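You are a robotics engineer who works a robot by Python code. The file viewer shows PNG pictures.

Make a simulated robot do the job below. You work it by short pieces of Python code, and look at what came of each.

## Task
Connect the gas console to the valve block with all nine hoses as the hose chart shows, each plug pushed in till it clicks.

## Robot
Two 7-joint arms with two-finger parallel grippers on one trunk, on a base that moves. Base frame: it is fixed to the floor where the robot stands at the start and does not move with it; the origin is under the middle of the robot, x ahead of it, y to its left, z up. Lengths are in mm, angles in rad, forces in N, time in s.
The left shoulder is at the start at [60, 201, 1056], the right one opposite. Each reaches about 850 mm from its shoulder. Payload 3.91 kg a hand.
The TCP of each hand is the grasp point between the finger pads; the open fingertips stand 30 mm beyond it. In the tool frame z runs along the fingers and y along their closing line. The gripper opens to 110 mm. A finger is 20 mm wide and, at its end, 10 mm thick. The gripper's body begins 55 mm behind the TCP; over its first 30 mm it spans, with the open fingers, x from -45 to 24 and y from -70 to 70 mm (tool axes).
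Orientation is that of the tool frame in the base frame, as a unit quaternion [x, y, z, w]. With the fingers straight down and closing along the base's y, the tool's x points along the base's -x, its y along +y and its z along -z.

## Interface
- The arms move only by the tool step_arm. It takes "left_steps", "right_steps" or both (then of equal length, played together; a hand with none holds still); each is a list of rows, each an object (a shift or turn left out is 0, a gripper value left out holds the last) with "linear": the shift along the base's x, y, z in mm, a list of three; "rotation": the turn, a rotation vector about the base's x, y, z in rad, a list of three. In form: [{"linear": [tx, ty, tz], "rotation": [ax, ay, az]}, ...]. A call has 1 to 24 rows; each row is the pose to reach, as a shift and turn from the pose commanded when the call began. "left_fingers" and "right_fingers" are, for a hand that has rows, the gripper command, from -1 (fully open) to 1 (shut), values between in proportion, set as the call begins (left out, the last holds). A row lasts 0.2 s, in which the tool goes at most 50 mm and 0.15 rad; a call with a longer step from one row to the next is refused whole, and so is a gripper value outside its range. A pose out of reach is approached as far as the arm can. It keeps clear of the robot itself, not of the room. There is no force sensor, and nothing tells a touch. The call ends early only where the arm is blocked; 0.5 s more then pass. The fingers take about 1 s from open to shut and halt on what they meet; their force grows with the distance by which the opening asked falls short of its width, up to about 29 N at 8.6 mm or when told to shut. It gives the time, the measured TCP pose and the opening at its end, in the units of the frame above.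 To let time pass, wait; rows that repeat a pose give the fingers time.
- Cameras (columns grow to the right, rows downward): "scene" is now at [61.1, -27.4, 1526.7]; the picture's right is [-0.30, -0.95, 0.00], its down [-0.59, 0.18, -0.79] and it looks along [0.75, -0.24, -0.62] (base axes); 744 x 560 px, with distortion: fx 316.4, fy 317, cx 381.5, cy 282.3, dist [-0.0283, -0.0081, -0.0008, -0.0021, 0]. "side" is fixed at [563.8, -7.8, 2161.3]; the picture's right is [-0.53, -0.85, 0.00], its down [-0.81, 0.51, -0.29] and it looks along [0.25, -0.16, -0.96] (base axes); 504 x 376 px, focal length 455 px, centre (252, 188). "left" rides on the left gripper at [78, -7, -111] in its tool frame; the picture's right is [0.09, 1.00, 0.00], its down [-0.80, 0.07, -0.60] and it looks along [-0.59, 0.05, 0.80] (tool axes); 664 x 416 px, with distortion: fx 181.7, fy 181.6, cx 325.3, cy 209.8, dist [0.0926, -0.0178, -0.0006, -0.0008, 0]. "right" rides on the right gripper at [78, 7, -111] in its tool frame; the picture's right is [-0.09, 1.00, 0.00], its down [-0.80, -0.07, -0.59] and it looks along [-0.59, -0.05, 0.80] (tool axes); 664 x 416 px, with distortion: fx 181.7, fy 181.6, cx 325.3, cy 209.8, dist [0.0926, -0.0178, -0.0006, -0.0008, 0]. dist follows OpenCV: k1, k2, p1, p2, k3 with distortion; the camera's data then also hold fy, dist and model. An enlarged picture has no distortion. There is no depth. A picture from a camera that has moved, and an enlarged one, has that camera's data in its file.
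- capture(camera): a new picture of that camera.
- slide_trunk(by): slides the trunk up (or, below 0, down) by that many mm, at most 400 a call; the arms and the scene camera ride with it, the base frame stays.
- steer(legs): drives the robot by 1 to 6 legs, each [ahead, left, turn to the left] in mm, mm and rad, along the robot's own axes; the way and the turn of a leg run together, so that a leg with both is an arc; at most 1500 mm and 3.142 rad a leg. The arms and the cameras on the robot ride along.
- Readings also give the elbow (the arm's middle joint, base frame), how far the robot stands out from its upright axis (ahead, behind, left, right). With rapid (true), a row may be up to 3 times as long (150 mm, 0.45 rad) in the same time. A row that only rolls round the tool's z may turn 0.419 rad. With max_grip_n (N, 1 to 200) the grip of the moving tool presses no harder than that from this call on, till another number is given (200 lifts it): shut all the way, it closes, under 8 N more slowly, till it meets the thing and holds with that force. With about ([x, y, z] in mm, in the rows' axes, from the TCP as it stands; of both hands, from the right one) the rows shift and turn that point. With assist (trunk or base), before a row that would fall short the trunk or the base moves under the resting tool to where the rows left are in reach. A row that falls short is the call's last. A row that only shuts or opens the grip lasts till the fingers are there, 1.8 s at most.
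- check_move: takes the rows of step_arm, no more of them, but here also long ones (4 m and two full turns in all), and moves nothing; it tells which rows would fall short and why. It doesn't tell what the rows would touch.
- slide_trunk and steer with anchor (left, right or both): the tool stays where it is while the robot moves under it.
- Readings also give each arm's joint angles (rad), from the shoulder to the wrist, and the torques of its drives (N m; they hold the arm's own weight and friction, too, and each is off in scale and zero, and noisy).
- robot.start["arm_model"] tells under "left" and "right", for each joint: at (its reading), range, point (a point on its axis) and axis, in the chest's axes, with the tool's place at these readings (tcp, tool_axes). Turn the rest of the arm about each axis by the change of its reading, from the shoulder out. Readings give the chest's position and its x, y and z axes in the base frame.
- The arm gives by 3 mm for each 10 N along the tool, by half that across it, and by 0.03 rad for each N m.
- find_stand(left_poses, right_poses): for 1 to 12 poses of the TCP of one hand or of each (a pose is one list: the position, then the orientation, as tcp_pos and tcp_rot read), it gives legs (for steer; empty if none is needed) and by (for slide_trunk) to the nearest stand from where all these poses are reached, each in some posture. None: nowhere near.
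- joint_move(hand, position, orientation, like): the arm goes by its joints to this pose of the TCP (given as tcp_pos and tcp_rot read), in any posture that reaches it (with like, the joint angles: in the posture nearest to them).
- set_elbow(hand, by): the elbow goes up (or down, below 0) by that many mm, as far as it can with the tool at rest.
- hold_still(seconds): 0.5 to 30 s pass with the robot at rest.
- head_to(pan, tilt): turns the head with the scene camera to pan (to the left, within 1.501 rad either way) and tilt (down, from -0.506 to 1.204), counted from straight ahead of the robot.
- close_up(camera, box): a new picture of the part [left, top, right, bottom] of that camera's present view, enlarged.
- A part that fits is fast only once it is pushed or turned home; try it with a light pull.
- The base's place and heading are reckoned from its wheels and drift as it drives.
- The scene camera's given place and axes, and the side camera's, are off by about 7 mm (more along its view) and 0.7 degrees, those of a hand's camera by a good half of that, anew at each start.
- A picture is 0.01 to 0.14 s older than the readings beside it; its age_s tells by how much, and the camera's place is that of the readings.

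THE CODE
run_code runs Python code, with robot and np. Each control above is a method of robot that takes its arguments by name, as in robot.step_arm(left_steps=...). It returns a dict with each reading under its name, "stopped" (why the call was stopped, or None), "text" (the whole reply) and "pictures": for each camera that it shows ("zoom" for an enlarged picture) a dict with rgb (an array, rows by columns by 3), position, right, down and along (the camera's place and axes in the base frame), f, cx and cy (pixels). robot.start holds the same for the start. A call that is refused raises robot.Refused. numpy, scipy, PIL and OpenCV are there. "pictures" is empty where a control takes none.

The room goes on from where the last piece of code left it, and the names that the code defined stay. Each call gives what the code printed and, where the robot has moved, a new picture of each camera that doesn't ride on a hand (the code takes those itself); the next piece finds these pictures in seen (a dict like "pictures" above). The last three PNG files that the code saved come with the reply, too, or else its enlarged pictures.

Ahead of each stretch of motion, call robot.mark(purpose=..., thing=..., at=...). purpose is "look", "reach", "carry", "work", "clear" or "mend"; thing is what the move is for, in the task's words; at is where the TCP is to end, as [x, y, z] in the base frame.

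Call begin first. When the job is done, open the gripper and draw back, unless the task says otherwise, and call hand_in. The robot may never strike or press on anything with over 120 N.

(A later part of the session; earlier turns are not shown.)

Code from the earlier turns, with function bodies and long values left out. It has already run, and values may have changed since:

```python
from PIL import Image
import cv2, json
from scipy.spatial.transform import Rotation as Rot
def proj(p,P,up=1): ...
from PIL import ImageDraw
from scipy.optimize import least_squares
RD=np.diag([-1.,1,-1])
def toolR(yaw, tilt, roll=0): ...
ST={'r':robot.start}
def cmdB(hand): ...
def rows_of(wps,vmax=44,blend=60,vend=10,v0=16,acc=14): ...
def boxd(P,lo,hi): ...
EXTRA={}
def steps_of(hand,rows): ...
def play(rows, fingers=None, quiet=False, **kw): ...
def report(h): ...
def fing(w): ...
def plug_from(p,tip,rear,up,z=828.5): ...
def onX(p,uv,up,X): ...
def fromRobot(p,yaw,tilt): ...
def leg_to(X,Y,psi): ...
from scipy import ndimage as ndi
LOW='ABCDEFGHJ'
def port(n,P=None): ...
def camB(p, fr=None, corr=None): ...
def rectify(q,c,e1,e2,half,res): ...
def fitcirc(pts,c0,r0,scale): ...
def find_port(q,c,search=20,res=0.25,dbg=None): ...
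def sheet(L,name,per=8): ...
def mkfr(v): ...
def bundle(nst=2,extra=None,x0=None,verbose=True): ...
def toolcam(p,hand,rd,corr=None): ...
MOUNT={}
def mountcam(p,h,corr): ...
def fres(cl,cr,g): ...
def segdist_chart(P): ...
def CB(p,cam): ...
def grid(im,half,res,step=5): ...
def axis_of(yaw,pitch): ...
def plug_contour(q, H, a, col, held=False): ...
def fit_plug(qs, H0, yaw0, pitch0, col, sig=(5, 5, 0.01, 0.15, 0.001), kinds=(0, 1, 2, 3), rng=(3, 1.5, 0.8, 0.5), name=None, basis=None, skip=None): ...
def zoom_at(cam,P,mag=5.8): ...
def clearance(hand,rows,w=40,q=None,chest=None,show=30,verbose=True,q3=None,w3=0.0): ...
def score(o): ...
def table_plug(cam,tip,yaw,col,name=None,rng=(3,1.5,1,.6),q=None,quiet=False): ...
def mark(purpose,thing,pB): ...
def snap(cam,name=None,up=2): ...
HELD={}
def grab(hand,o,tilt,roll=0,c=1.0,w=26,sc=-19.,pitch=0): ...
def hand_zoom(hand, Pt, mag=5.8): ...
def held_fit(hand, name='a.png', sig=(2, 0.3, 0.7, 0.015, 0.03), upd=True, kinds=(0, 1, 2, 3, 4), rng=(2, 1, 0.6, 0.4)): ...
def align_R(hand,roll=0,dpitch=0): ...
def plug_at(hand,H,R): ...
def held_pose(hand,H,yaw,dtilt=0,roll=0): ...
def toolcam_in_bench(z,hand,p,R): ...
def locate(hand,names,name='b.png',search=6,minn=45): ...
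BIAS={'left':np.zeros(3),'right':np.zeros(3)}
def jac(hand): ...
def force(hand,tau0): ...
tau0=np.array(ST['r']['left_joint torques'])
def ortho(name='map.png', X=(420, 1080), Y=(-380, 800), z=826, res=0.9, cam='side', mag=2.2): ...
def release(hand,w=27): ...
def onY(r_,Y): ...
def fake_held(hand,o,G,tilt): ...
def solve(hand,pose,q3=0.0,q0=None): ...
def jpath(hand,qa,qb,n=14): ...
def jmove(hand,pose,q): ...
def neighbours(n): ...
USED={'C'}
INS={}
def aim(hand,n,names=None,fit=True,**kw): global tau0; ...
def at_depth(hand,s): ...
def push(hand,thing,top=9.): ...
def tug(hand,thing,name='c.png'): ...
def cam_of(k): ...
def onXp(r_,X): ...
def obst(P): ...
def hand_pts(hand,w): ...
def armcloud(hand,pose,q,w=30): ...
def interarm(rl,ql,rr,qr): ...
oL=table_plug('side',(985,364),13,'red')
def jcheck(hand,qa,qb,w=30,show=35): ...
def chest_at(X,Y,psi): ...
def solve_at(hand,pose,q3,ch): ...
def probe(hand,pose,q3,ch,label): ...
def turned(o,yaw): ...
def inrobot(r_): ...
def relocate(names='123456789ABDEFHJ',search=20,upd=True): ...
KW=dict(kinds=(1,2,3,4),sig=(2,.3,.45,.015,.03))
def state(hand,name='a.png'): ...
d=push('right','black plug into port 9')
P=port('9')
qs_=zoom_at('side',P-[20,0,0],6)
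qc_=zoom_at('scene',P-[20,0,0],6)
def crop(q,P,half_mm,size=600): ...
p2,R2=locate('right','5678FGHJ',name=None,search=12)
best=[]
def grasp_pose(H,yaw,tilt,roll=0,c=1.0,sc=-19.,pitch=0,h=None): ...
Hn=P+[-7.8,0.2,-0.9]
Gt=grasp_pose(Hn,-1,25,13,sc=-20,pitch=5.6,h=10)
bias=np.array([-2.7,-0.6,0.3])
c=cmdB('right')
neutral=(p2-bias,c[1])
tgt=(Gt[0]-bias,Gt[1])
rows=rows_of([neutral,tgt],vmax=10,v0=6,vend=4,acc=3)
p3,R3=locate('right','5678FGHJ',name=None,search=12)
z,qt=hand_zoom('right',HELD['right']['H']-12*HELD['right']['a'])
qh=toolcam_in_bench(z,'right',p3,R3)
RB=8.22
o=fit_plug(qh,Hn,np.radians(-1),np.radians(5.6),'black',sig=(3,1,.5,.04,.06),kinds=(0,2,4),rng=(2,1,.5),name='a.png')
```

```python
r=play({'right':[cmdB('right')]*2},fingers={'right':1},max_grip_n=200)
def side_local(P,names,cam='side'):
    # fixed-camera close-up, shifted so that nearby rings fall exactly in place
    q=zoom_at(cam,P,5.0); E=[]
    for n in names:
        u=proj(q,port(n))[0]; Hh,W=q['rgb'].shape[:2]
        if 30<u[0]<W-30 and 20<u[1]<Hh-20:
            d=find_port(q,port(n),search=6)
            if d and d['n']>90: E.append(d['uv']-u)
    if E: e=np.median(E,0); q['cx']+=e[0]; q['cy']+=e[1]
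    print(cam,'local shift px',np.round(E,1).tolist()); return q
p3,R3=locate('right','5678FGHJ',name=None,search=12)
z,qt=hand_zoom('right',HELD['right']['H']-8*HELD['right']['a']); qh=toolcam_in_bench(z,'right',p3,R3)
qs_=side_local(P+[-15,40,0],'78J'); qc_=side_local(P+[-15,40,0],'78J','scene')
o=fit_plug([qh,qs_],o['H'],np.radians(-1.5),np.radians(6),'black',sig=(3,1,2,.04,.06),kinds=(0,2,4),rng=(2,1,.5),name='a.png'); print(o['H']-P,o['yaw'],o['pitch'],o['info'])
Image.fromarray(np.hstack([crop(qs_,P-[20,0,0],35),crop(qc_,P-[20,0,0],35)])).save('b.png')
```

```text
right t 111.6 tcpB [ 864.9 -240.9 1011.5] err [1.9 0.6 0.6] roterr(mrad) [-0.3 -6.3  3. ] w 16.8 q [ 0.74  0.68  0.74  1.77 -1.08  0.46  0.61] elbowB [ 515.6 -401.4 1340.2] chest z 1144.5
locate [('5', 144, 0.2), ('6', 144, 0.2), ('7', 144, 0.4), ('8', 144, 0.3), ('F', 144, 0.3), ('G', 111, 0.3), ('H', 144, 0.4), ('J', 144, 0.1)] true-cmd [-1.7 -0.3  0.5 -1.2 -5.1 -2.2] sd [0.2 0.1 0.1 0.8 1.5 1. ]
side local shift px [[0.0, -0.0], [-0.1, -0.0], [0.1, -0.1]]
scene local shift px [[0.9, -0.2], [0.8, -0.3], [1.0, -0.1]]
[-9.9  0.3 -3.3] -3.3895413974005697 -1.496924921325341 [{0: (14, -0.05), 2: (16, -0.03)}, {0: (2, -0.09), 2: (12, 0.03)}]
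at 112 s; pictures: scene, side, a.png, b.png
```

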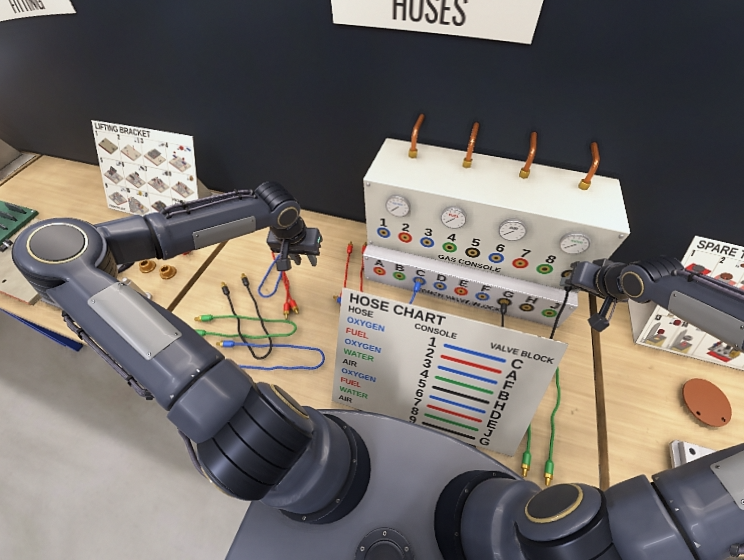

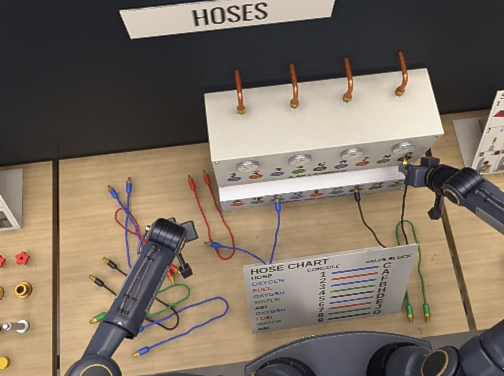

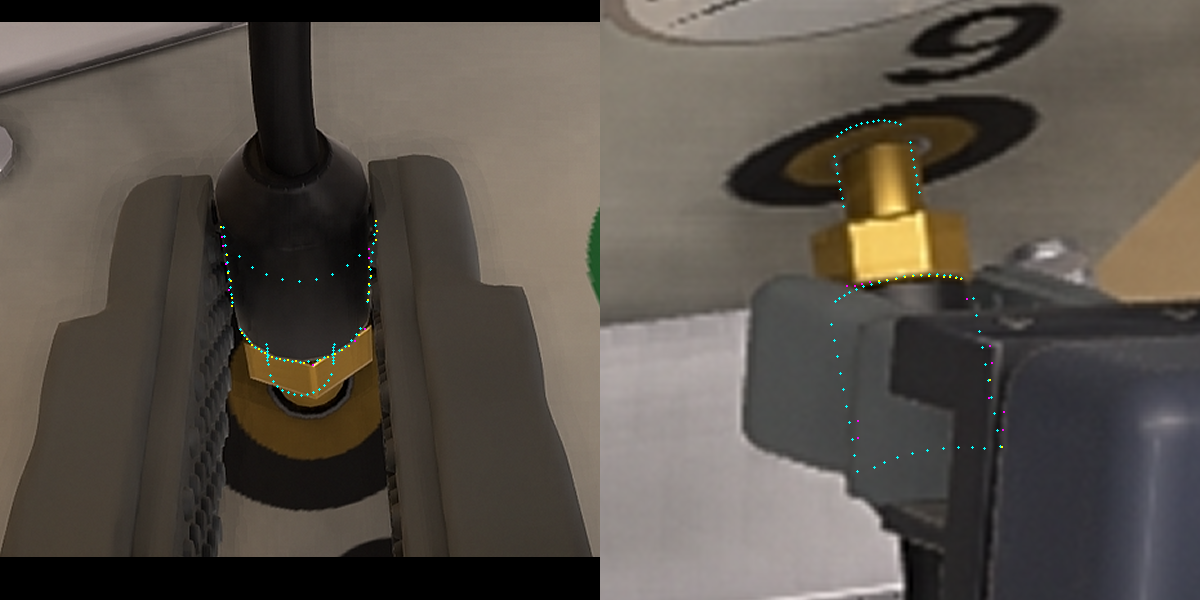

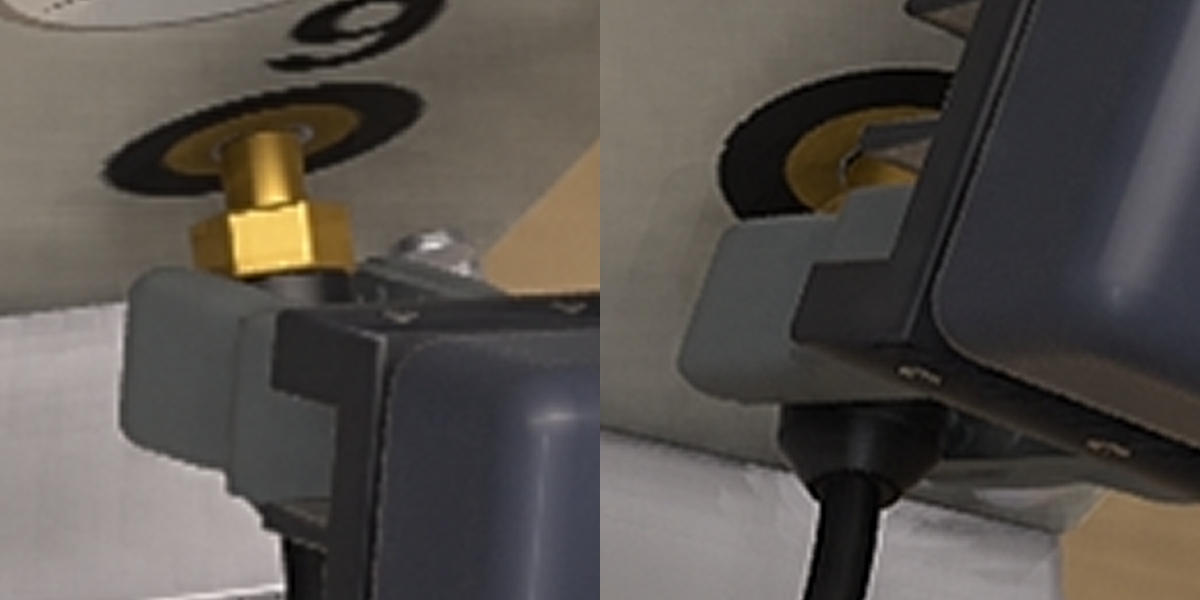

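```python
_pc0=plug_contour
SH=-30.
def plug_contour(q,H,a,col,held=False):
    uv,n,K,sc=_pc0(q,H,a,col)
    C=q['position']; tb=(RB-4.0)/6.0; A=H+(SH-RB/tb)*a; v=C-A; va=-(v@a); vp=v+va*a; d=np.linalg.norm(vp); u=vp/d; w=np.cross(a,u)
    cp=-tb*va/d; ph0=np.arccos(np.clip(cp,-0.82,1)); P=[];T=[]
    for sg in (-1,1):
        L1=max(0,ph0-np.radians(95))*RB; L2=6.0 if cp>-0.82 else 0.
        for t in np.linspace(0.04,0.92,8)*(L1+L2):
            if t<L1: ph=sg*(np.radians(95)+t/RB); P.append(H+SH*a+RB*(np.cos(ph)*u+np.sin(ph)*w)); T.append(-np.sin(ph)*u+np.cos(ph)*w)
            else:
                ph=sg*ph0; s_=(t-L1)*0.8; e=np.cos(ph)*u+np.sin(ph)*w; P.append(H+(SH-s_)*a+(RB-tb*s_)*e); T.append(a+tb*e)
    P=np.array(P);T=np.array(T); u2=proj(q,P); t2=proj(q,P+0.05*T)-u2; t2/=np.linalg.norm(t2,axis=1)[:,None]; n2=np.stack([-t2[:,1],t2[:,0]],1)
    n2*=np.sign(np.sum((u2-proj(q,H-24*a)[0])*n2,1))[:,None]
    return np.r_[uv,u2],np.r_[n,n2],np.r_[K,np.full(len(P),5)],np.r_[sc,q['f']/((P-C)@q['along'])]
ims=[]
for cam,tip,yaw,col in [('left',(985,364),13,'red'),('left',(994.7,316.5),12,'red'),('left',(1003,547),-3,'blue'),('scene',(762.6,632.8),49,'black'),('scene',(716.6,673.1),50,'black')]:
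    t=table_plug(cam,tip,yaw,col,quiet=True)
    f=fit_plug(t['q'],t['H'],np.radians(t['yaw']),0,col,sig=(5,5,.01,.1,.2),kinds=(0,1,2,3,4,5),rng=(1.5,1,.6),name='t.png'); print(cam,col,'pitch %.1f'%f['pitch'],f['info']); ims.append(np.array(Image.open('t.png')))
Image.fromarray(np.hstack(ims[1:3])).save('t.png')
o=fit_plug(qh,P+[-10.3,0.3,-1.0],np.radians(-1.5),np.radians(6),'black',sig=(3,1,.5,.04,.1),kinds=(0,2,4,5),rng=(2,1,.5),name='a.png'); print(o['H']-P,o['yaw'],o['pitch'],o['info'])
o=fit_plug([qh,qs_],o['H'],np.radians(o['yaw']),np.radians(o['pitch']),'black',sig=(3,1,2,.04,.1),kinds=(0,1,2,5),rng=(1.5,1,.5),name='b.png',skip=lambda i,k:False); print(o['H']-P,o['yaw'],o['pitch'],o['info'])
```

```text
left red pitch 3.7 [{0: (10, -0.01), 5: (2, 0.03)}]
left red pitch 0.3 [{0: (20, 0.07), 1: (8, 0.06), 2: (19, 0.0), 3: (13, -0.01), 4: (5, 0.03), 5: (11, 0.12)}]
left blue pitch -2.6 [{1: (0, -0.78), 2: (7, -0.02), 3: (4, -0.04)}]
scene black pitch -0.5 [{0: (11, 0.08), 1: (12, -0.01), 2: (19, -0.02), 3: (13, -0.01), 4: (4, 0.12), 5: (10, 0.13)}]
scene black pitch 1.1 [{0: (13, 0.04), 1: (11, -0.0), 2: (19, -0.01), 3: (12, -0.03), 4: (3, -0.02), 5: (12, 0.13)}]
[-12.4   0.4  -1.2] -2.5525356368987495 3.477969081499942 [{0: (10, 0.03), 2: (18, -0.02), 5: (14, -0.01)}]
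[-12.2   0.8  -1.3] -1.5460564978300557 3.48970591457013 [{0: (8, 0.07), 1: (2, -0.12), 2: (16, -0.04), 5: (15, -0.01)}, {0: (1, 0.26), 1: (8, -0.05), 2: (0, -0.68), 5: (7, -0.12)}]
at 112 s; pictures: t.png, a.png, b.png
```

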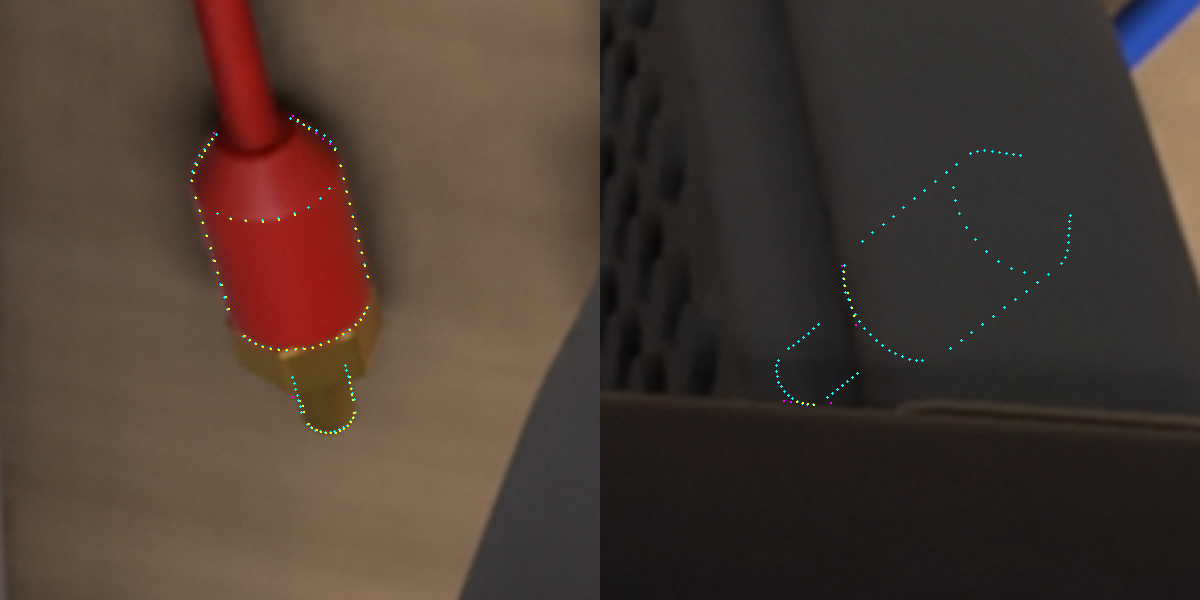

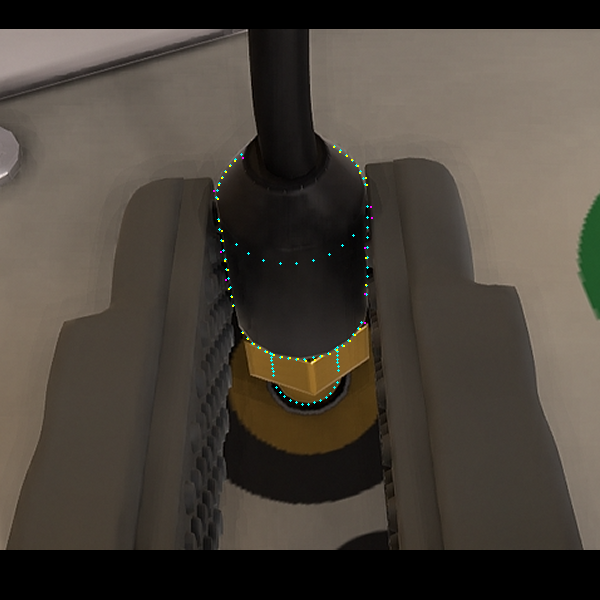

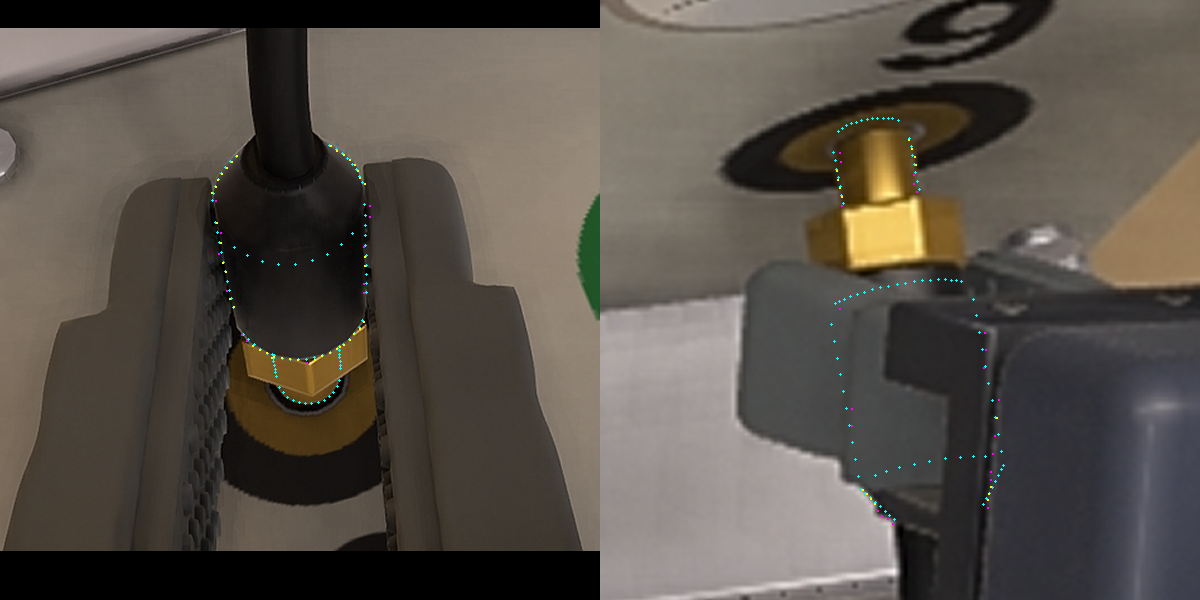

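```python
h=HELD['right']; Hw=P+[-10.2,0.5,-2.4]; aw=axis_of(np.radians(-1),np.radians(8))
h['H']=R3.T@(Hw-p3); h['a']=R3.T@aw; h['tilt']=np.degrees(np.arctan2(h['a'][2],-h['a'][0])); h['H0']=h['H'].copy(); h['a0']=h['a'].copy(); print(h)
BIAS['right']=np.array([-2.5,-0.5,0.5]); Rin=align_R('right',13)
rows=rows_of([cmdB('right'),plug_at('right',P+[-13,0,0]-BIAS['right'],Rin),plug_at('right',P+[-19,0,0]-BIAS['right'],Rin)],vmax=14,v0=10,vend=4,acc=5,blend=2)
clearance('right',rows+[plug_at('right',P,Rin)],16,show=15)
r=play({'right':rows})
def two_view(hand,n,cam='side',names=None,pitchsd=.06):
    P=port(n); h=HELD[hand]; pt,Rt=locate(hand,names or neighbours(n),name=None)
    z,qt=hand_zoom(hand,h['H']-8*h['a']); qh=toolcam_in_bench(z,hand,pt,Rt)
    row=LOW if str(n) in LOW else '123456789'; i=row.index(str(n))
    qs_=side_local(P+[-15,0,0],[row[j] for j in range(max(0,i-2),min(9,i+3))],cam)
    H0=pt+Rt@h['H']; a0=Rt@h['a']; y0,p0=np.arctan2(a0[1],a0[0]),np.arcsin(a0[2])
    o1=fit_plug(qh,H0,y0,p0,h['col'],sig=(2,.5,.5,.02,pitchsd),kinds=(1,2,3,4),rng=(2,1,.6,.4)); print('hand only: tip',o1['H']+14*o1['a']-P,'yaw %.1f pitch %.1f'%(o1['yaw'],o1['pitch']),o1['info'])
    o2=fit_plug([qh,qs_],o1['H'],np.radians(o1['yaw']),np.radians(o1['pitch']),h['col'],sig=(3,1,3,.02,pitchsd),kinds=(1,2,3,4),rng=(2.5,1.5,.8,.5),name='a.png'); print('two views: tip',o2['H']+14*o2['a']-P,'yaw %.1f pitch %.1f'%(o2['yaw'],o2['pitch']),o2['info'])
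    return pt,Rt,o1,o2
pt,Rt,o1,o2=two_view('right','9')
```

```text
{'H': array([-14.4,  -0.4,  31.9]), 'a': array([-0.9,  0. ,  0.4]), 'col': 'black', 'tilt': np.float64(22.97466671796485), 'H0': array([-14.4,  -0.4,  31.9]), 'a0': array([-0.9,  0. ,  0.4])}
6 rows; {'fing-console': (5, 5), 'body-console': (6, 5), 'body-gauge': (10, 5)} | q_end [ 0.72  0.76  0.81  1.6  -0.94  0.72  0.47] elbow [ 533.2 -404.3 1323. ] min|q6| 0.52 max dq 0.07
right t 113.1 tcpB [ 858.  -242.8 1016.2] err [ 0.1 -0.6 -0.9] roterr(mrad) [-1.7 -2.5  2.2] w 16.8 q [ 0.75  0.71  0.81  1.68 -0.94  0.68  0.48] elbowB [ 518.9 -409.7 1333.6] chest z 1144.5
locate [('5', 144, 0.1), ('6', 144, 0.1), ('7', 144, 0.4), ('8', 144, 0.4), ('9', 65, 0.8), ('F', 144, 0.1), ('G', 111, 0.3), ('H', 144, 0.6), ('J', 144, 0.1)] true-cmd [-2.5 -1.   0.  -1.6 -1.7 -1. ] sd [0.2 0.1 0.1 0.8 1.4 1. ]
side local shift px [[0.1, -0.1], [-0.1, -0.1], [0.0, -0.2]]
hand only: tip [-3.7 -0.8  0.3] yaw -1.6 pitch 0.8 [{1: (4, -0.17), 2: (18, -0.01), 3: (13, -0.02)}]
two views: tip [-3.2 -0.7  0.1] yaw -1.6 pitch 1.0 [{1: (4, -0.18), 2: (17, -0.02), 3: (13, 0.0)}, {1: (14, 0.11), 2: (4, -0.2), 3: (7, -0.15), 4: (0, -0.82)}]
at 113 s; pictures: scene, side, a.png
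```

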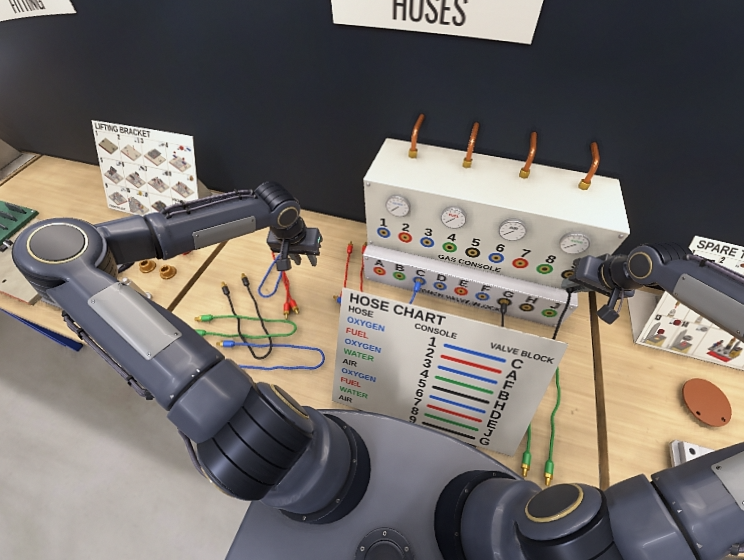

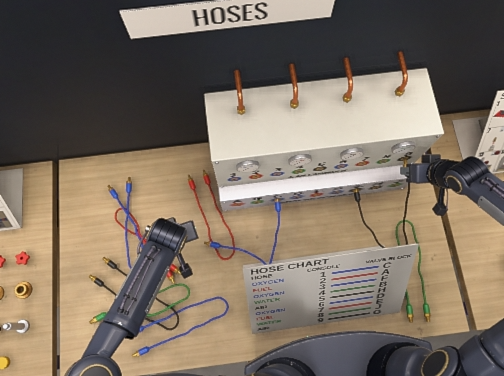

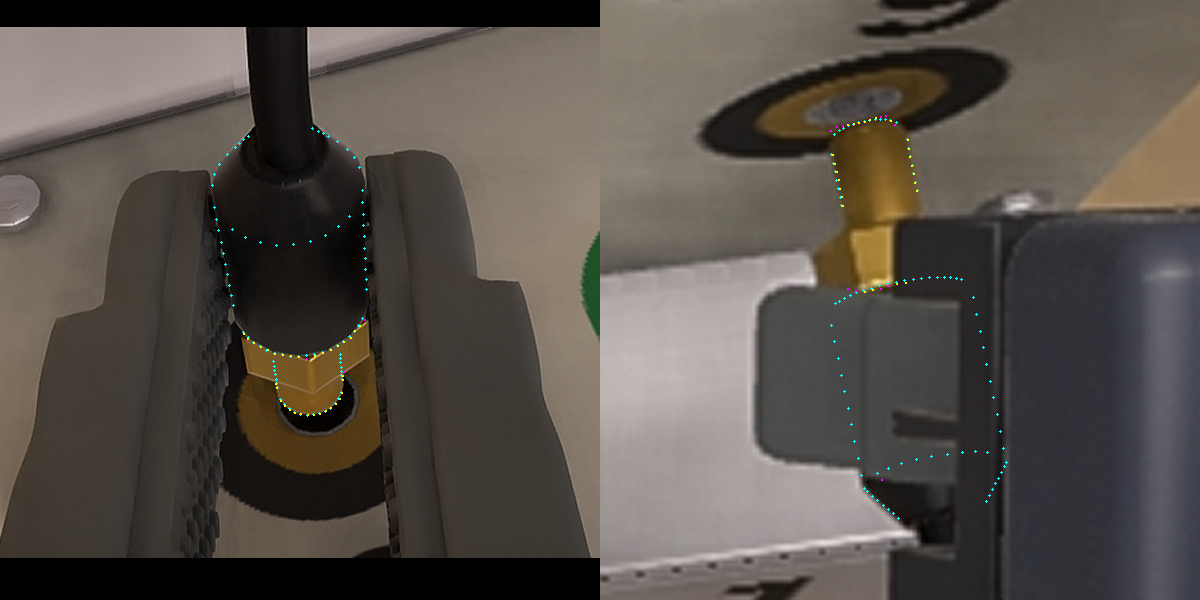

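```python
import inspect
POL={'black':np.array([.45,.15,.88]),'blue':np.array([.1,-.15,.98]),'green':np.array([.15,.9,.4]),'red':np.array([.15,-.95,.2])}
def fit_plug(qs,H0,yaw0,pitch0,col,sig=(5,5,.01,.15,.001),kinds=(0,1,2,3),rng=(3,1.5,.8,.5),name=None,basis=None,skip=None):
    if isinstance(qs,dict): qs=[qs]
    kk=kinds if isinstance(kinds,list) else [kinds]*len(qs)
    labs=[cv2.GaussianBlur(cv2.cvtColor(q['rgb'].astype(np.float32)/255,cv2.COLOR_RGB2Lab)*np.array([1,1.6,1.6],np.float32),(0,0),0.9) for q in qs]
    x=np.zeros(5); sig=np.array(sig,float)
    def pose(x): return np.array(H0)+x[:3],axis_of(yaw0+x[3],pitch0+x[4])
    for rg in rng:
        M=[]
        for q,lab,kinds in zip(qs,labs,kk):
            uv,n,K,sc=plug_contour(q,*pose(x),col); E=np.zeros_like(uv); W=np.zeros(len(uv))
            for i in range(len(uv)):
                if K[i] not in kinds: continue
                m=max(rg*sc[i],2.5); tt=np.arange(-m-1,m+1.01,0.25); xy=uv[i]+tt[:,None]*n[i]-0.5
                if xy.min()<1 or xy[:,0].max()>lab.shape[1]-2 or xy[:,1].max()>lab.shape[0]-2: continue
                tv=np.array([-n[i][1],n[i][0]])
                pr=np.mean([np.stack([ndi.map_coordinates(lab[...,j],[xy[:,1]+o*tv[1],xy[:,0]+o*tv[0]],order=1) for j in range(3)],1) for o in(-1,0,1)],0)
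                dl=pr[8:]-pr[:-8]; g=np.linalg.norm(dl,axis=1)
                if K[i]==2:
                    sgn=np.sign(n[i]@(proj(q,pose(x)[0]+pose(x)[1])[0]-proj(q,pose(x)[0])[0])); g=np.clip(sgn*(dl@POL[col]),0,None)
                t_=tt[4:-4]; j=(g*np.exp(-.5*(t_/m/1.2)**2)).argmax()
                while 0<j<len(g)-1 and max(g[j-1],g[j+1])>g[j]: j+=1 if g[j+1]>g[j-1] else -1
                if j==0 or j==len(g)-1 or g[j]<2.0: continue
                lo,hi=max(0,j-5),min(len(g),j+6); wv=np.clip(g[lo:hi]-0.75*g[j],0,None)
                E[i]=uv[i]+(t_[lo:hi]@wv/wv.sum())*n[i]; W[i]=min(1,g[j]/8)
            M.append((E,W,n,sc,K))
        sg=max(0.12,rg/5)
        def f(x):
            R=[]
            for q,(E,W,n,sc,K) in zip(qs,M):
                uv=plug_contour(q,*pose(x),col)[0]; e=np.sum((uv-E)*n,1)/sc/sg*(W>0); R.append(np.sqrt(W)*np.sign(e)*np.sqrt(np.log1p(e*e)))
            return np.r_[np.concatenate(R),x/sig]
        s=least_squares(f,x,x_scale=[1,1,1,.02,.02],max_nfev=30); x=s.x
    H,a=pose(x); info=[]; ims=[]
    for q,(E,W,n,sc,K) in zip(qs,M):
        uv=plug_contour(q,H,a,col)[0]; e=np.sum((uv-E)*n,1)/sc
        info.append({int(k):(int(((K==k)&(W>0)&(abs(e)<.25)).sum()),round(float(np.median(e[(K==k)&(W>0)])),2)) for k in set(K[W>0])})
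        if name:
            c=proj(q,H-8*a)[0]; m=34*np.median(sc); up=560/(2*m)
            im=Image.fromarray(q['rgb']).transform((560,560),Image.EXTENT,(c[0]-m,c[1]-m,c[0]+m,c[1]+m),Image.BICUBIC); d=ImageDraw.Draw(im)
            for i in range(len(uv)):
                p=(uv[i]-c+m)*up; d.ellipse([p[0]-1,p[1]-1,p[0]+1,p[1]+1],fill='cyan')
                if W[i]>0: p=(E[i]-c+m)*up; d.point([tuple(p),(p[0]+1,p[1]),(p[0],p[1]+1),(p[0]+1,p[1]+1)],fill='yellow' if abs(e[i])<.25 else 'magenta')
            ims.append(np.array(im))
    if name: Image.fromarray(np.hstack(ims)).save(name)
    return {'H':H,'a':a,'yaw':np.degrees(yaw0+x[3]),'pitch':np.degrees(pitch0+x[4]),'x':x,'info':info}
def set_aim(hand,n,pt,Rt,o):
    global tau0
    h=HELD[hand]; h['H']=Rt.T@(o['H']-pt); h['a']=Rt.T@o['a']; h['H0']=h['H'].copy(); h['a0']=h['a'].copy()
    tipw=o['H']+14*o['a']; BIAS[hand]=pt-cmdB(hand)[0]; tau0=np.array(ST['r'][hand+'_joint torques'])
    INS[hand]={'n':n,'tip':tipw-port(n),'ax':o['a'],'cmd':cmdB(hand),'tipw':tipw-BIAS[hand]}
def state(hand,name='a.png'):
    n=INS[hand]['n']; h=HELD[hand]; P=port(n)
    p2,R2=locate(hand,[x for x in neighbours(n) if x!=str(n)],name=None,search=12)
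    z,qt=hand_zoom(hand,h['H']-8*h['a']); qh=toolcam_in_bench(z,hand,p2,R2); H0=p2+R2@h['H']; a0=R2@h['a']; best=None
    for dx in (0,-4,-8,-12,4):
        o=fit_plug(qh,H0+dx*a0,np.arctan2(a0[1],a0[0]),np.arcsin(a0[2]),h['col'],sig=(4,.3,.25,.015,.04),kinds=(2,4),rng=(2.5,1,.5))
        if best is None or score(o)>score(best): best=o
        if best['info'][0].get(2,(0,))[0]>=16: break
    o=fit_plug(qh,best['H'],np.radians(best['yaw']),np.radians(best['pitch']),h['col'],sig=(1,.3,.1,.015,.04),kinds=(2,4),rng=(.6,),name=name)
    e=o['H']-P; v=o['H']-qh['position']; depth=e[0]-e[2]*v[0]/v[2]
    print('H-port',e,'slip',o['H']-H0,'pitch %.1f'%o['pitch'],'depth %.2f'%depth,o['info'],'F',force(hand,tau0),'lag %.1f'%(cmdB(hand)[0]+BIAS[hand]-p2)[0]); return depth
def feed(hand,thing,to=-6):
    s0=INS[hand]['tip'][0]-14; mark('work','push '+thing,at_depth(hand,0)[0])
    ss=[s0+1.5]+[s for s in (-17,-14,-11,-8.5) if s>s0+2.5]+[to]
    play({hand:[at_depth(hand,s) for s in ss]},quiet=True); return state(hand)
def press(hand,top=8.):
    play({hand:[at_depth(hand,s) for s in (-2,2,5.5,top)]},quiet=True); return state(hand,'b.png')
set_aim('right','9',pt,Rt,o2)
d=feed('right','black plug into port 9')
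```

```text
locate [('5', 144, 0.2), ('6', 144, 0.1), ('7', 144, 0.2), ('8', 144, 0.2), ('F', 144, 0.1), ('G', 115, 0.4), ('H', 144, 0.4), ('J', 144, 0.1)] true-cmd [-3.7 -0.8  0.2  1.7  1.3 -5.3] sd [0.2 0.1 0.1 0.8 1.4 1. ]
H-port [-7.1  0.2  0.1] slip [0.1 0.  0. ] pitch 0.1 depth -6.91 [{2: (16, -0.01)}] F [ 3.8  0.8 -0.4] lag 1.1
at 114 s; pictures: scene, side, a.png
```

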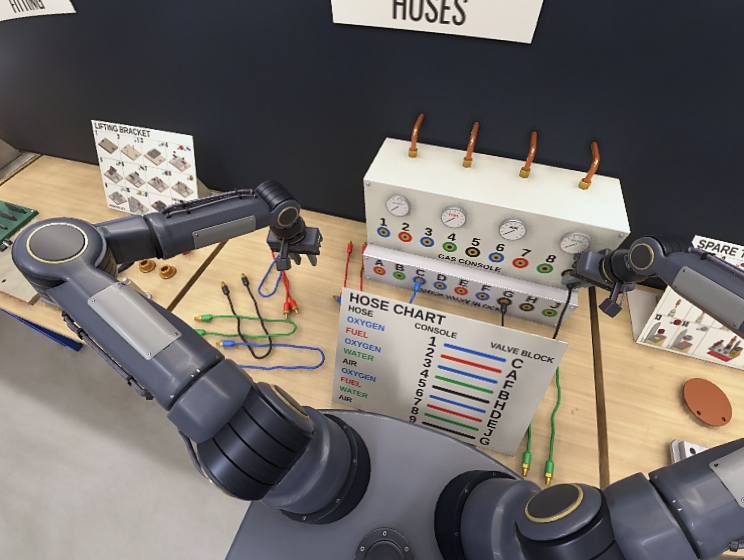

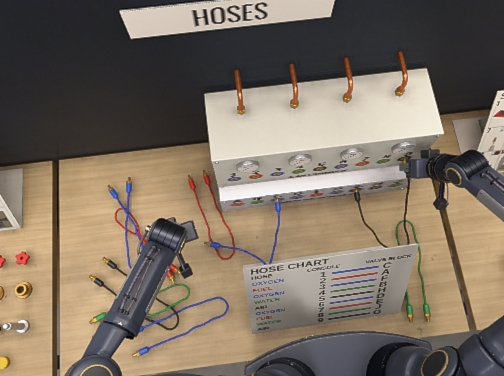

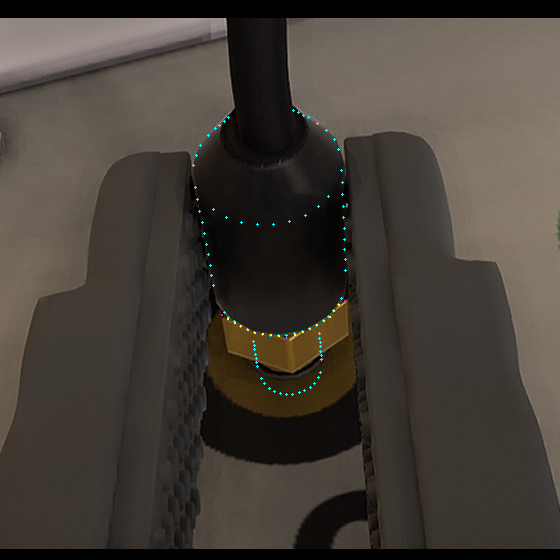

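```python
import inspect
d=press('right')
print(d)
print(tug('right','black plug in port 9'))
```

```text
locate [('5', 144, 0.1), ('6', 144, 0.0), ('7', 144, 0.3), ('8', 144, 0.2)] true-cmd [-10.3  -0.9  -0.1   0.4  -0.   -1.2] sd [0.8 0.4 0.6 2.1 6.  3. ]
H-port [ 0.1  0.1 -0.1] slip [-0.2  0.  -0. ] pitch -0.2 depth -0.15 [{2: (18, 0.01)}] F [15.8  0.6 -0.7] lag 7.7
-0.1530830424571005
err [ 2.7  0.3 -0.6]
locate [('5', 144, 0.2), ('6', 144, 0.1), ('7', 144, 0.3), ('8', 144, 0.2), ('F', 140, 0.2), ('G', 110, 0.8), ('H', 144, 0.5), ('J', 144, 0.1)] true-cmd [ 1.1 -0.8 -0.2  0.4 -2.6 -6.9] sd [0.2 0.1 0.1 0.8 1.3 0.9]
H-port [ 0.   0.1 -0.2] slip [-0.1  0.  -0. ] pitch 0.2 depth -0.35 [{2: (17, 0.0)}] F [-3.3  2.3  0.2] lag -3.6
-0.3467405003077257
at 116 s; pictures: scene, side, b.png, c.png
```

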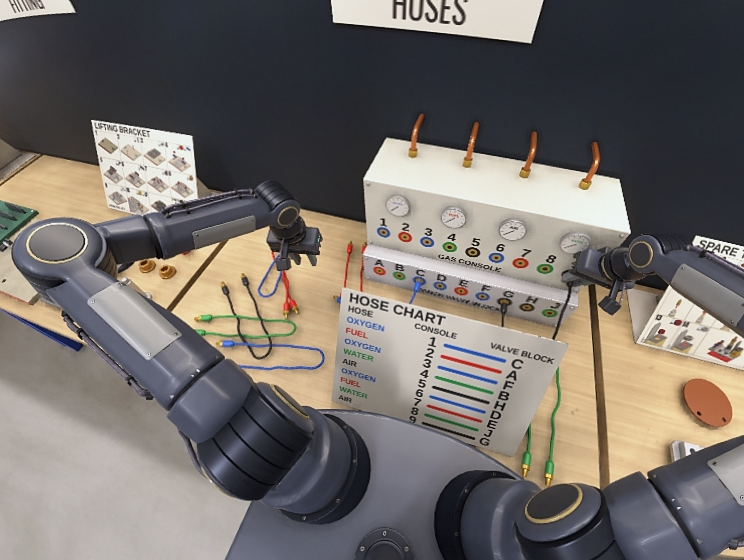

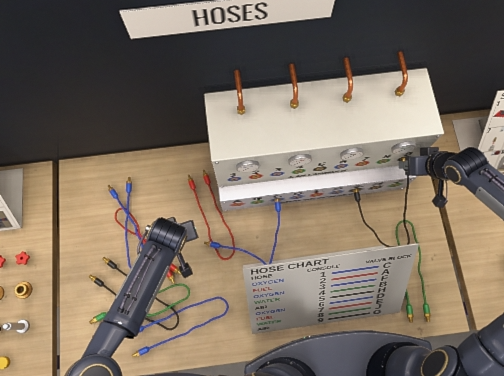

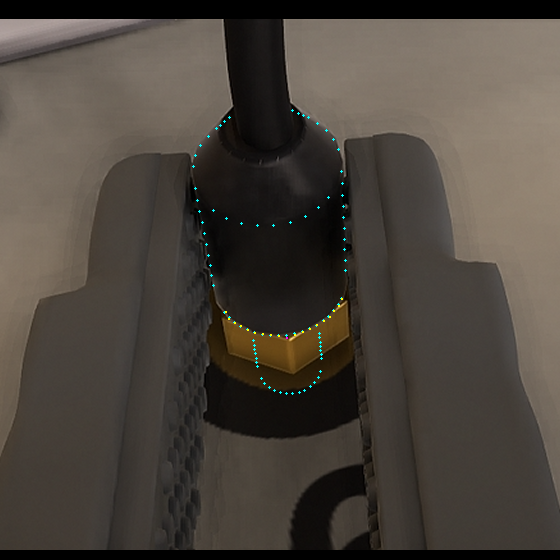

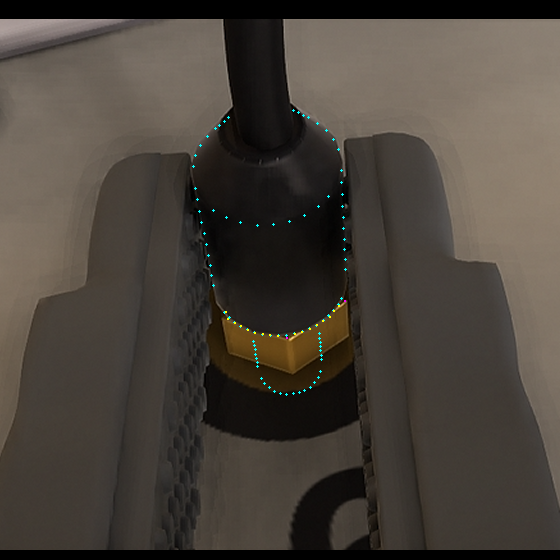

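```python
print(EXTRA); print(BIAS); print(KW); print(HELD.keys()); print(cmdB('right')); print(cmdB('left'))
```

```text
{'C': ([824, 101, 871], [860, 119, 888]), 'G': ([824, -131, 871], [860, -113, 888]), 'nextcard': ([850, -800, 820], [1050, -450, 1030])}
{'left': array([0., 0., 0.]), 'right': array([-2.6, -0.9,  0. ])}
{'kinds': (1, 2, 3, 4), 'sig': (2, 0.3, 0.45, 0.015, 0.03)}
dict_keys(['left', 'right'])
(array([ 872.1, -242.6, 1017.7]), array([[-0.9, -0. ,  0.4],
       [ 0.1,  1. ,  0.2],
       [-0.4,  0.2, -0.9]]))
(array([765.5, 391.5, 990.4]), array([[-1. , -0.2,  0.2],
       [-0.2,  1. ,  0. ],
       [-0.2, -0. , -1. ]]))
at 116 s; pictures: none, as the robot has not moved
```

```python
ortho('map.png',X=(420,1080),Y=(-380,800),res=0.9)
print(oL)
```

```text
{'H': array([971.7, 361.3, 828.5]), 'a': array([1. , 0.2, 0. ]), 'yaw': np.float64(13.749561743079083), 'pitch': np.float64(0.021479735188339916), 'x': array([-0.,  0.,  0.,  0.,  0.]), 'info': [{0: (20, 0.04), 1: (14, 0.07), 2: (19, -0.03), 3: (13, -0.2)}], 'tip': array([985.3, 364.6, 828.5]), 'col': 'red', 'q': {'position': array([ 521.3,  221.5, 2155. ]), 'right': array([-0.1, -1. , -0. ]), 'down': array([-0.9,  0.1, -0.3]), 'along': array([ 0.3, -0. , -1. ]), 'f': 2634.4, 'cx': 604.9, 'cy': 225.6, 'age_s': 0.036, 'rgb': array([[[ 25,  21,  17],
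        [ 25,  21,  17],
        [ 24,  21,  17],
        ...,
        [208, 197, 181],
        [209, 197, 183],
        [210, 198, 185]],

       [[ 23,  19,  14],
        [ 26,  22,  16],
        [ 24,  20,  14],
        ...,
        [207, 196, 181],
        [210, 198, 184],
        [210, 198, 185]],

       [[ 29,  22,  15],
        [ 29,  22,  14],
        [ 31,  25,  15],
        ...,
        [208, 197, 182],
        [208, 196, 182],
        [210, 199, 185]],

       ...,

       [[185, 155, 116],
        [184, 155, 116],
        [184, 154, 115],
        ...,
        [150, 127,  98],
        [154, 131, 101],
        [151, 128,  99]],

       [[185, 154, 116],
        [185, 154, 116],
        [183, 154, 115],
        ...,
        [155, 133, 103],
        [158, 135, 104],
        [155, 131, 102]],

       [[184, 153, 115],
        [184, 153, 116],
        [181, 151, 113],
        ...,
        [154, 132, 100],
        [155, 133, 102],
        [154, 131, 100]]], shape=(376, 504, 3), dtype=uint8)}}
at 116 s; pictures: map.png
```

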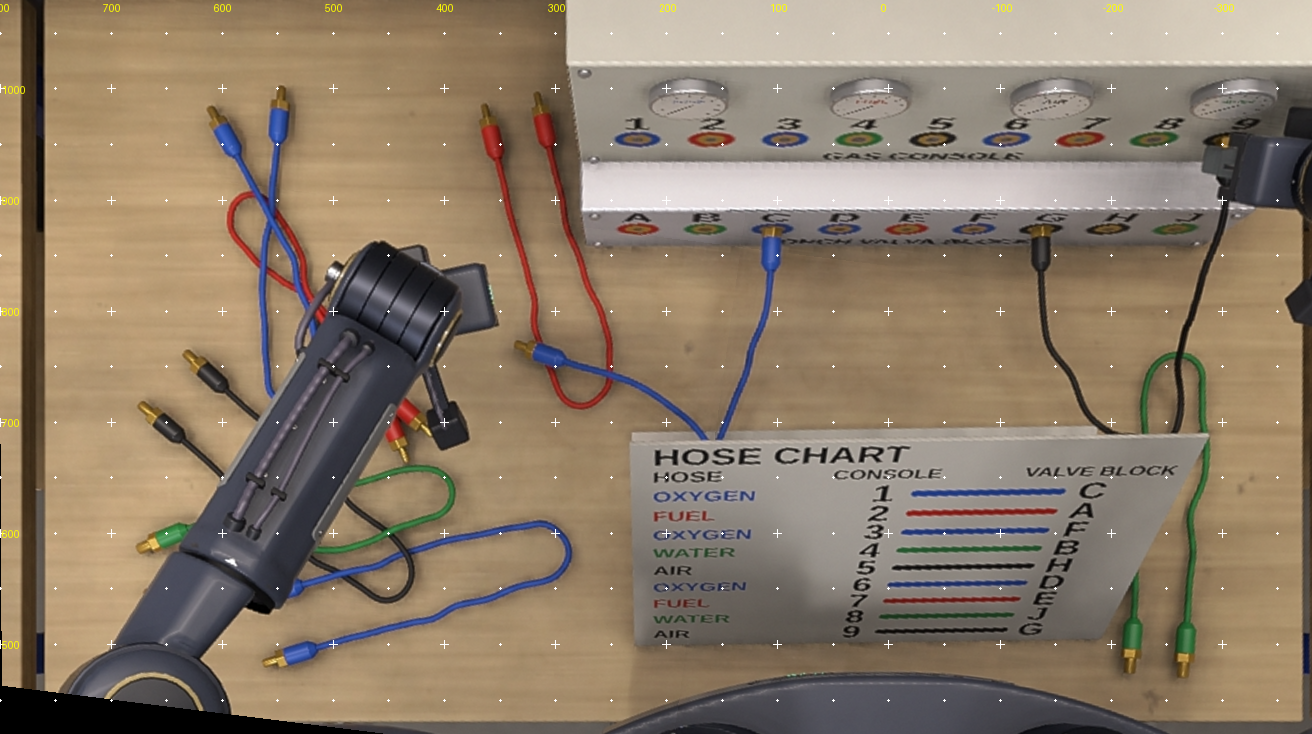

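```python
USED.add('9')
def boxfor(n):
    P=port(n); return ([P[0]-36,P[1]-9,P[2]-9],[P[0],P[1]+9,P[2]+9])
EXTRA['9']=boxfor('9')
oL=table_plug('side',(985.3,364.6),13.7,'red')
GL=grasp_pose(oL['H'],oL['yaw']-3,24,-2,sc=-20)
preL=(GL[0]-45*GL[1][:,2],GL[1])
print(GL[0],preL[0])
rl=rows_of([cmdB('left'),(preL[0]+[-25,5,40],GL[1]),preL],blend=40)
ql=clearance('left',rl,30); clearance('left',[GL],26,q=ql[-1])
c=cmdB('right'); c=(c[0]+[2.5,0,0],c[1])
wr=[c,(c[0]-55*c[1][:,2],c[1]),(np.array([740,-400,1090.]),toolR(-10,15,0))]
rr=rows_of(wr,blend=40); qr=clearance('right',rr,30)
# the rest of the red job
o7=dict(oL); fake_held('left',oL,GL,24)
path=[GL,(GL[0]+[-15,15,70],GL[1]),held_pose('left',[880,370,1200],10),held_pose('left',[880,300,1410],5),held_pose('left',[890,70,1410],0),held_pose('left',[880,20,1300],0),held_pose('left',[850,-100,1080],0,roll=5),plug_at('left',port('7')-[24,0,0],align_R('left',5))]
rows=rows_of(path); qs=clearance('left',rows,17,q=ql[-1]); print(qs[::4].round(2))
import inspect
```

```text
side red tip [985.2 364.6 828.5] yaw 13.8 [{0: (19, 0.11), 1: (14, 0.05), 2: (19, -0.04), 3: (9, -0.22)}]
[943.1 356.7 853.5] [924.9 354.6 894.6]
7 rows; {'body-console': (19, 6), 'body-valve': (17, 6)} | q_end [ 0.81  1.21  0.99  1.39 -1.69  0.93  0.81] elbow [ 577.9  482.3 1177. ] min|q6| 0.93 max dq 0.09
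1 rows; {'fing-table': (1, 0), 'body-console': (18, 0), 'body-valve': (17, 0)} | q_end [ 0.76  1.3   0.93  1.26 -1.71  0.86  0.77] elbow [ 594.6  469.3 1150.7] min|q6| 0.86 max dq 0.00
8 rows; {'fing-console': (10, 0), 'fing-gauge': (24, 0), 'fing-9': (5, 0), 'body-console': (9, 0), 'body-gauge': (11, 0), 'wrist-console': (29, 0)} | q_end [ 1.2   0.33  0.95  1.75 -0.71  0.92  0.17] elbow [ 400.1 -381.6 1408.3] min|q6| 0.78 max dq 0.09
32 rows; {'fing-table': (16, 0), 'body-console': (21, 0), 'body-gauge': (24, 31), 'body-valve': (21, 0)} | q_end [-0.29  1.36  0.96  1.15 -1.62  1.41  1.27] elbow [ 676.8  162.9 1240.4] min|q6| 0.90 max dq 0.24
[[ 0.8  1.3  1.   1.3 -1.7  0.9  0.8]
 [ 0.9  1.   1.2  1.5 -1.5  1.1  0.7]
 [ 0.9  0.7  1.4  1.4 -1.2  1.4  0.6]
 [ 0.5  0.6  1.4  1.  -1.2  1.7  0.4]
 [-0.1  0.7  1.2  0.5 -1.4  2.   0.3]
 [-0.3  0.8  1.2  0.6 -1.4  1.9  0.6]
 [-0.2  1.   1.2  1.1 -1.4  1.7  1.1]
 [-0.3  1.2  1.   1.2 -1.6  1.5  1.3]]
at 116 s; pictures: 474_zoom.png
```

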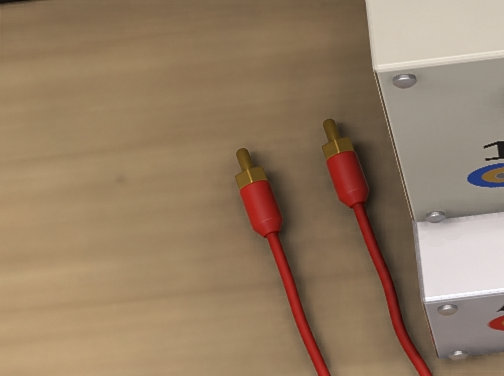

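```python
mark('clear','black plug in port 9',rr[-1][0])
release('right',30)
play({'right':rr})
mark('reach','red hose plug',GL[0])
play({'left':rl},fingers={'left':fing(27)})
oH=table_plug('left',oL['tip'],oL['yaw'],'red',name='a.png')
snap('left','b.png')
```

```text
right t 119.2 tcpB [ 738.9 -399.6 1090.1] err [-1.1  0.4  0.1] roterr(mrad) [-3.   1.  -0.7] w 29.7 q [ 1.21  0.33  0.96  1.75 -0.72  0.92  0.17] elbowB [ 398.6 -381.7 1410.9] chest z 1143.0
left t 121.6 tcpB [923.5 355.4 896.5] err [-1.4  0.8  1.9] roterr(mrad) [ 6.5  5.1 -2.7] w 26.4 q [ 0.81  1.19  0.98  1.4  -1.68  0.92  0.81] elbowB [ 576.9  480.6 1180.1] chest z 1142.2
left red tip [985.  365.9 828.5] yaw 13.8 [{0: (20, -0.09), 1: (6, -0.01), 2: (19, 0.0), 3: (13, -0.02)}]
at 122 s; pictures: scene, side, a.png, b.png
```

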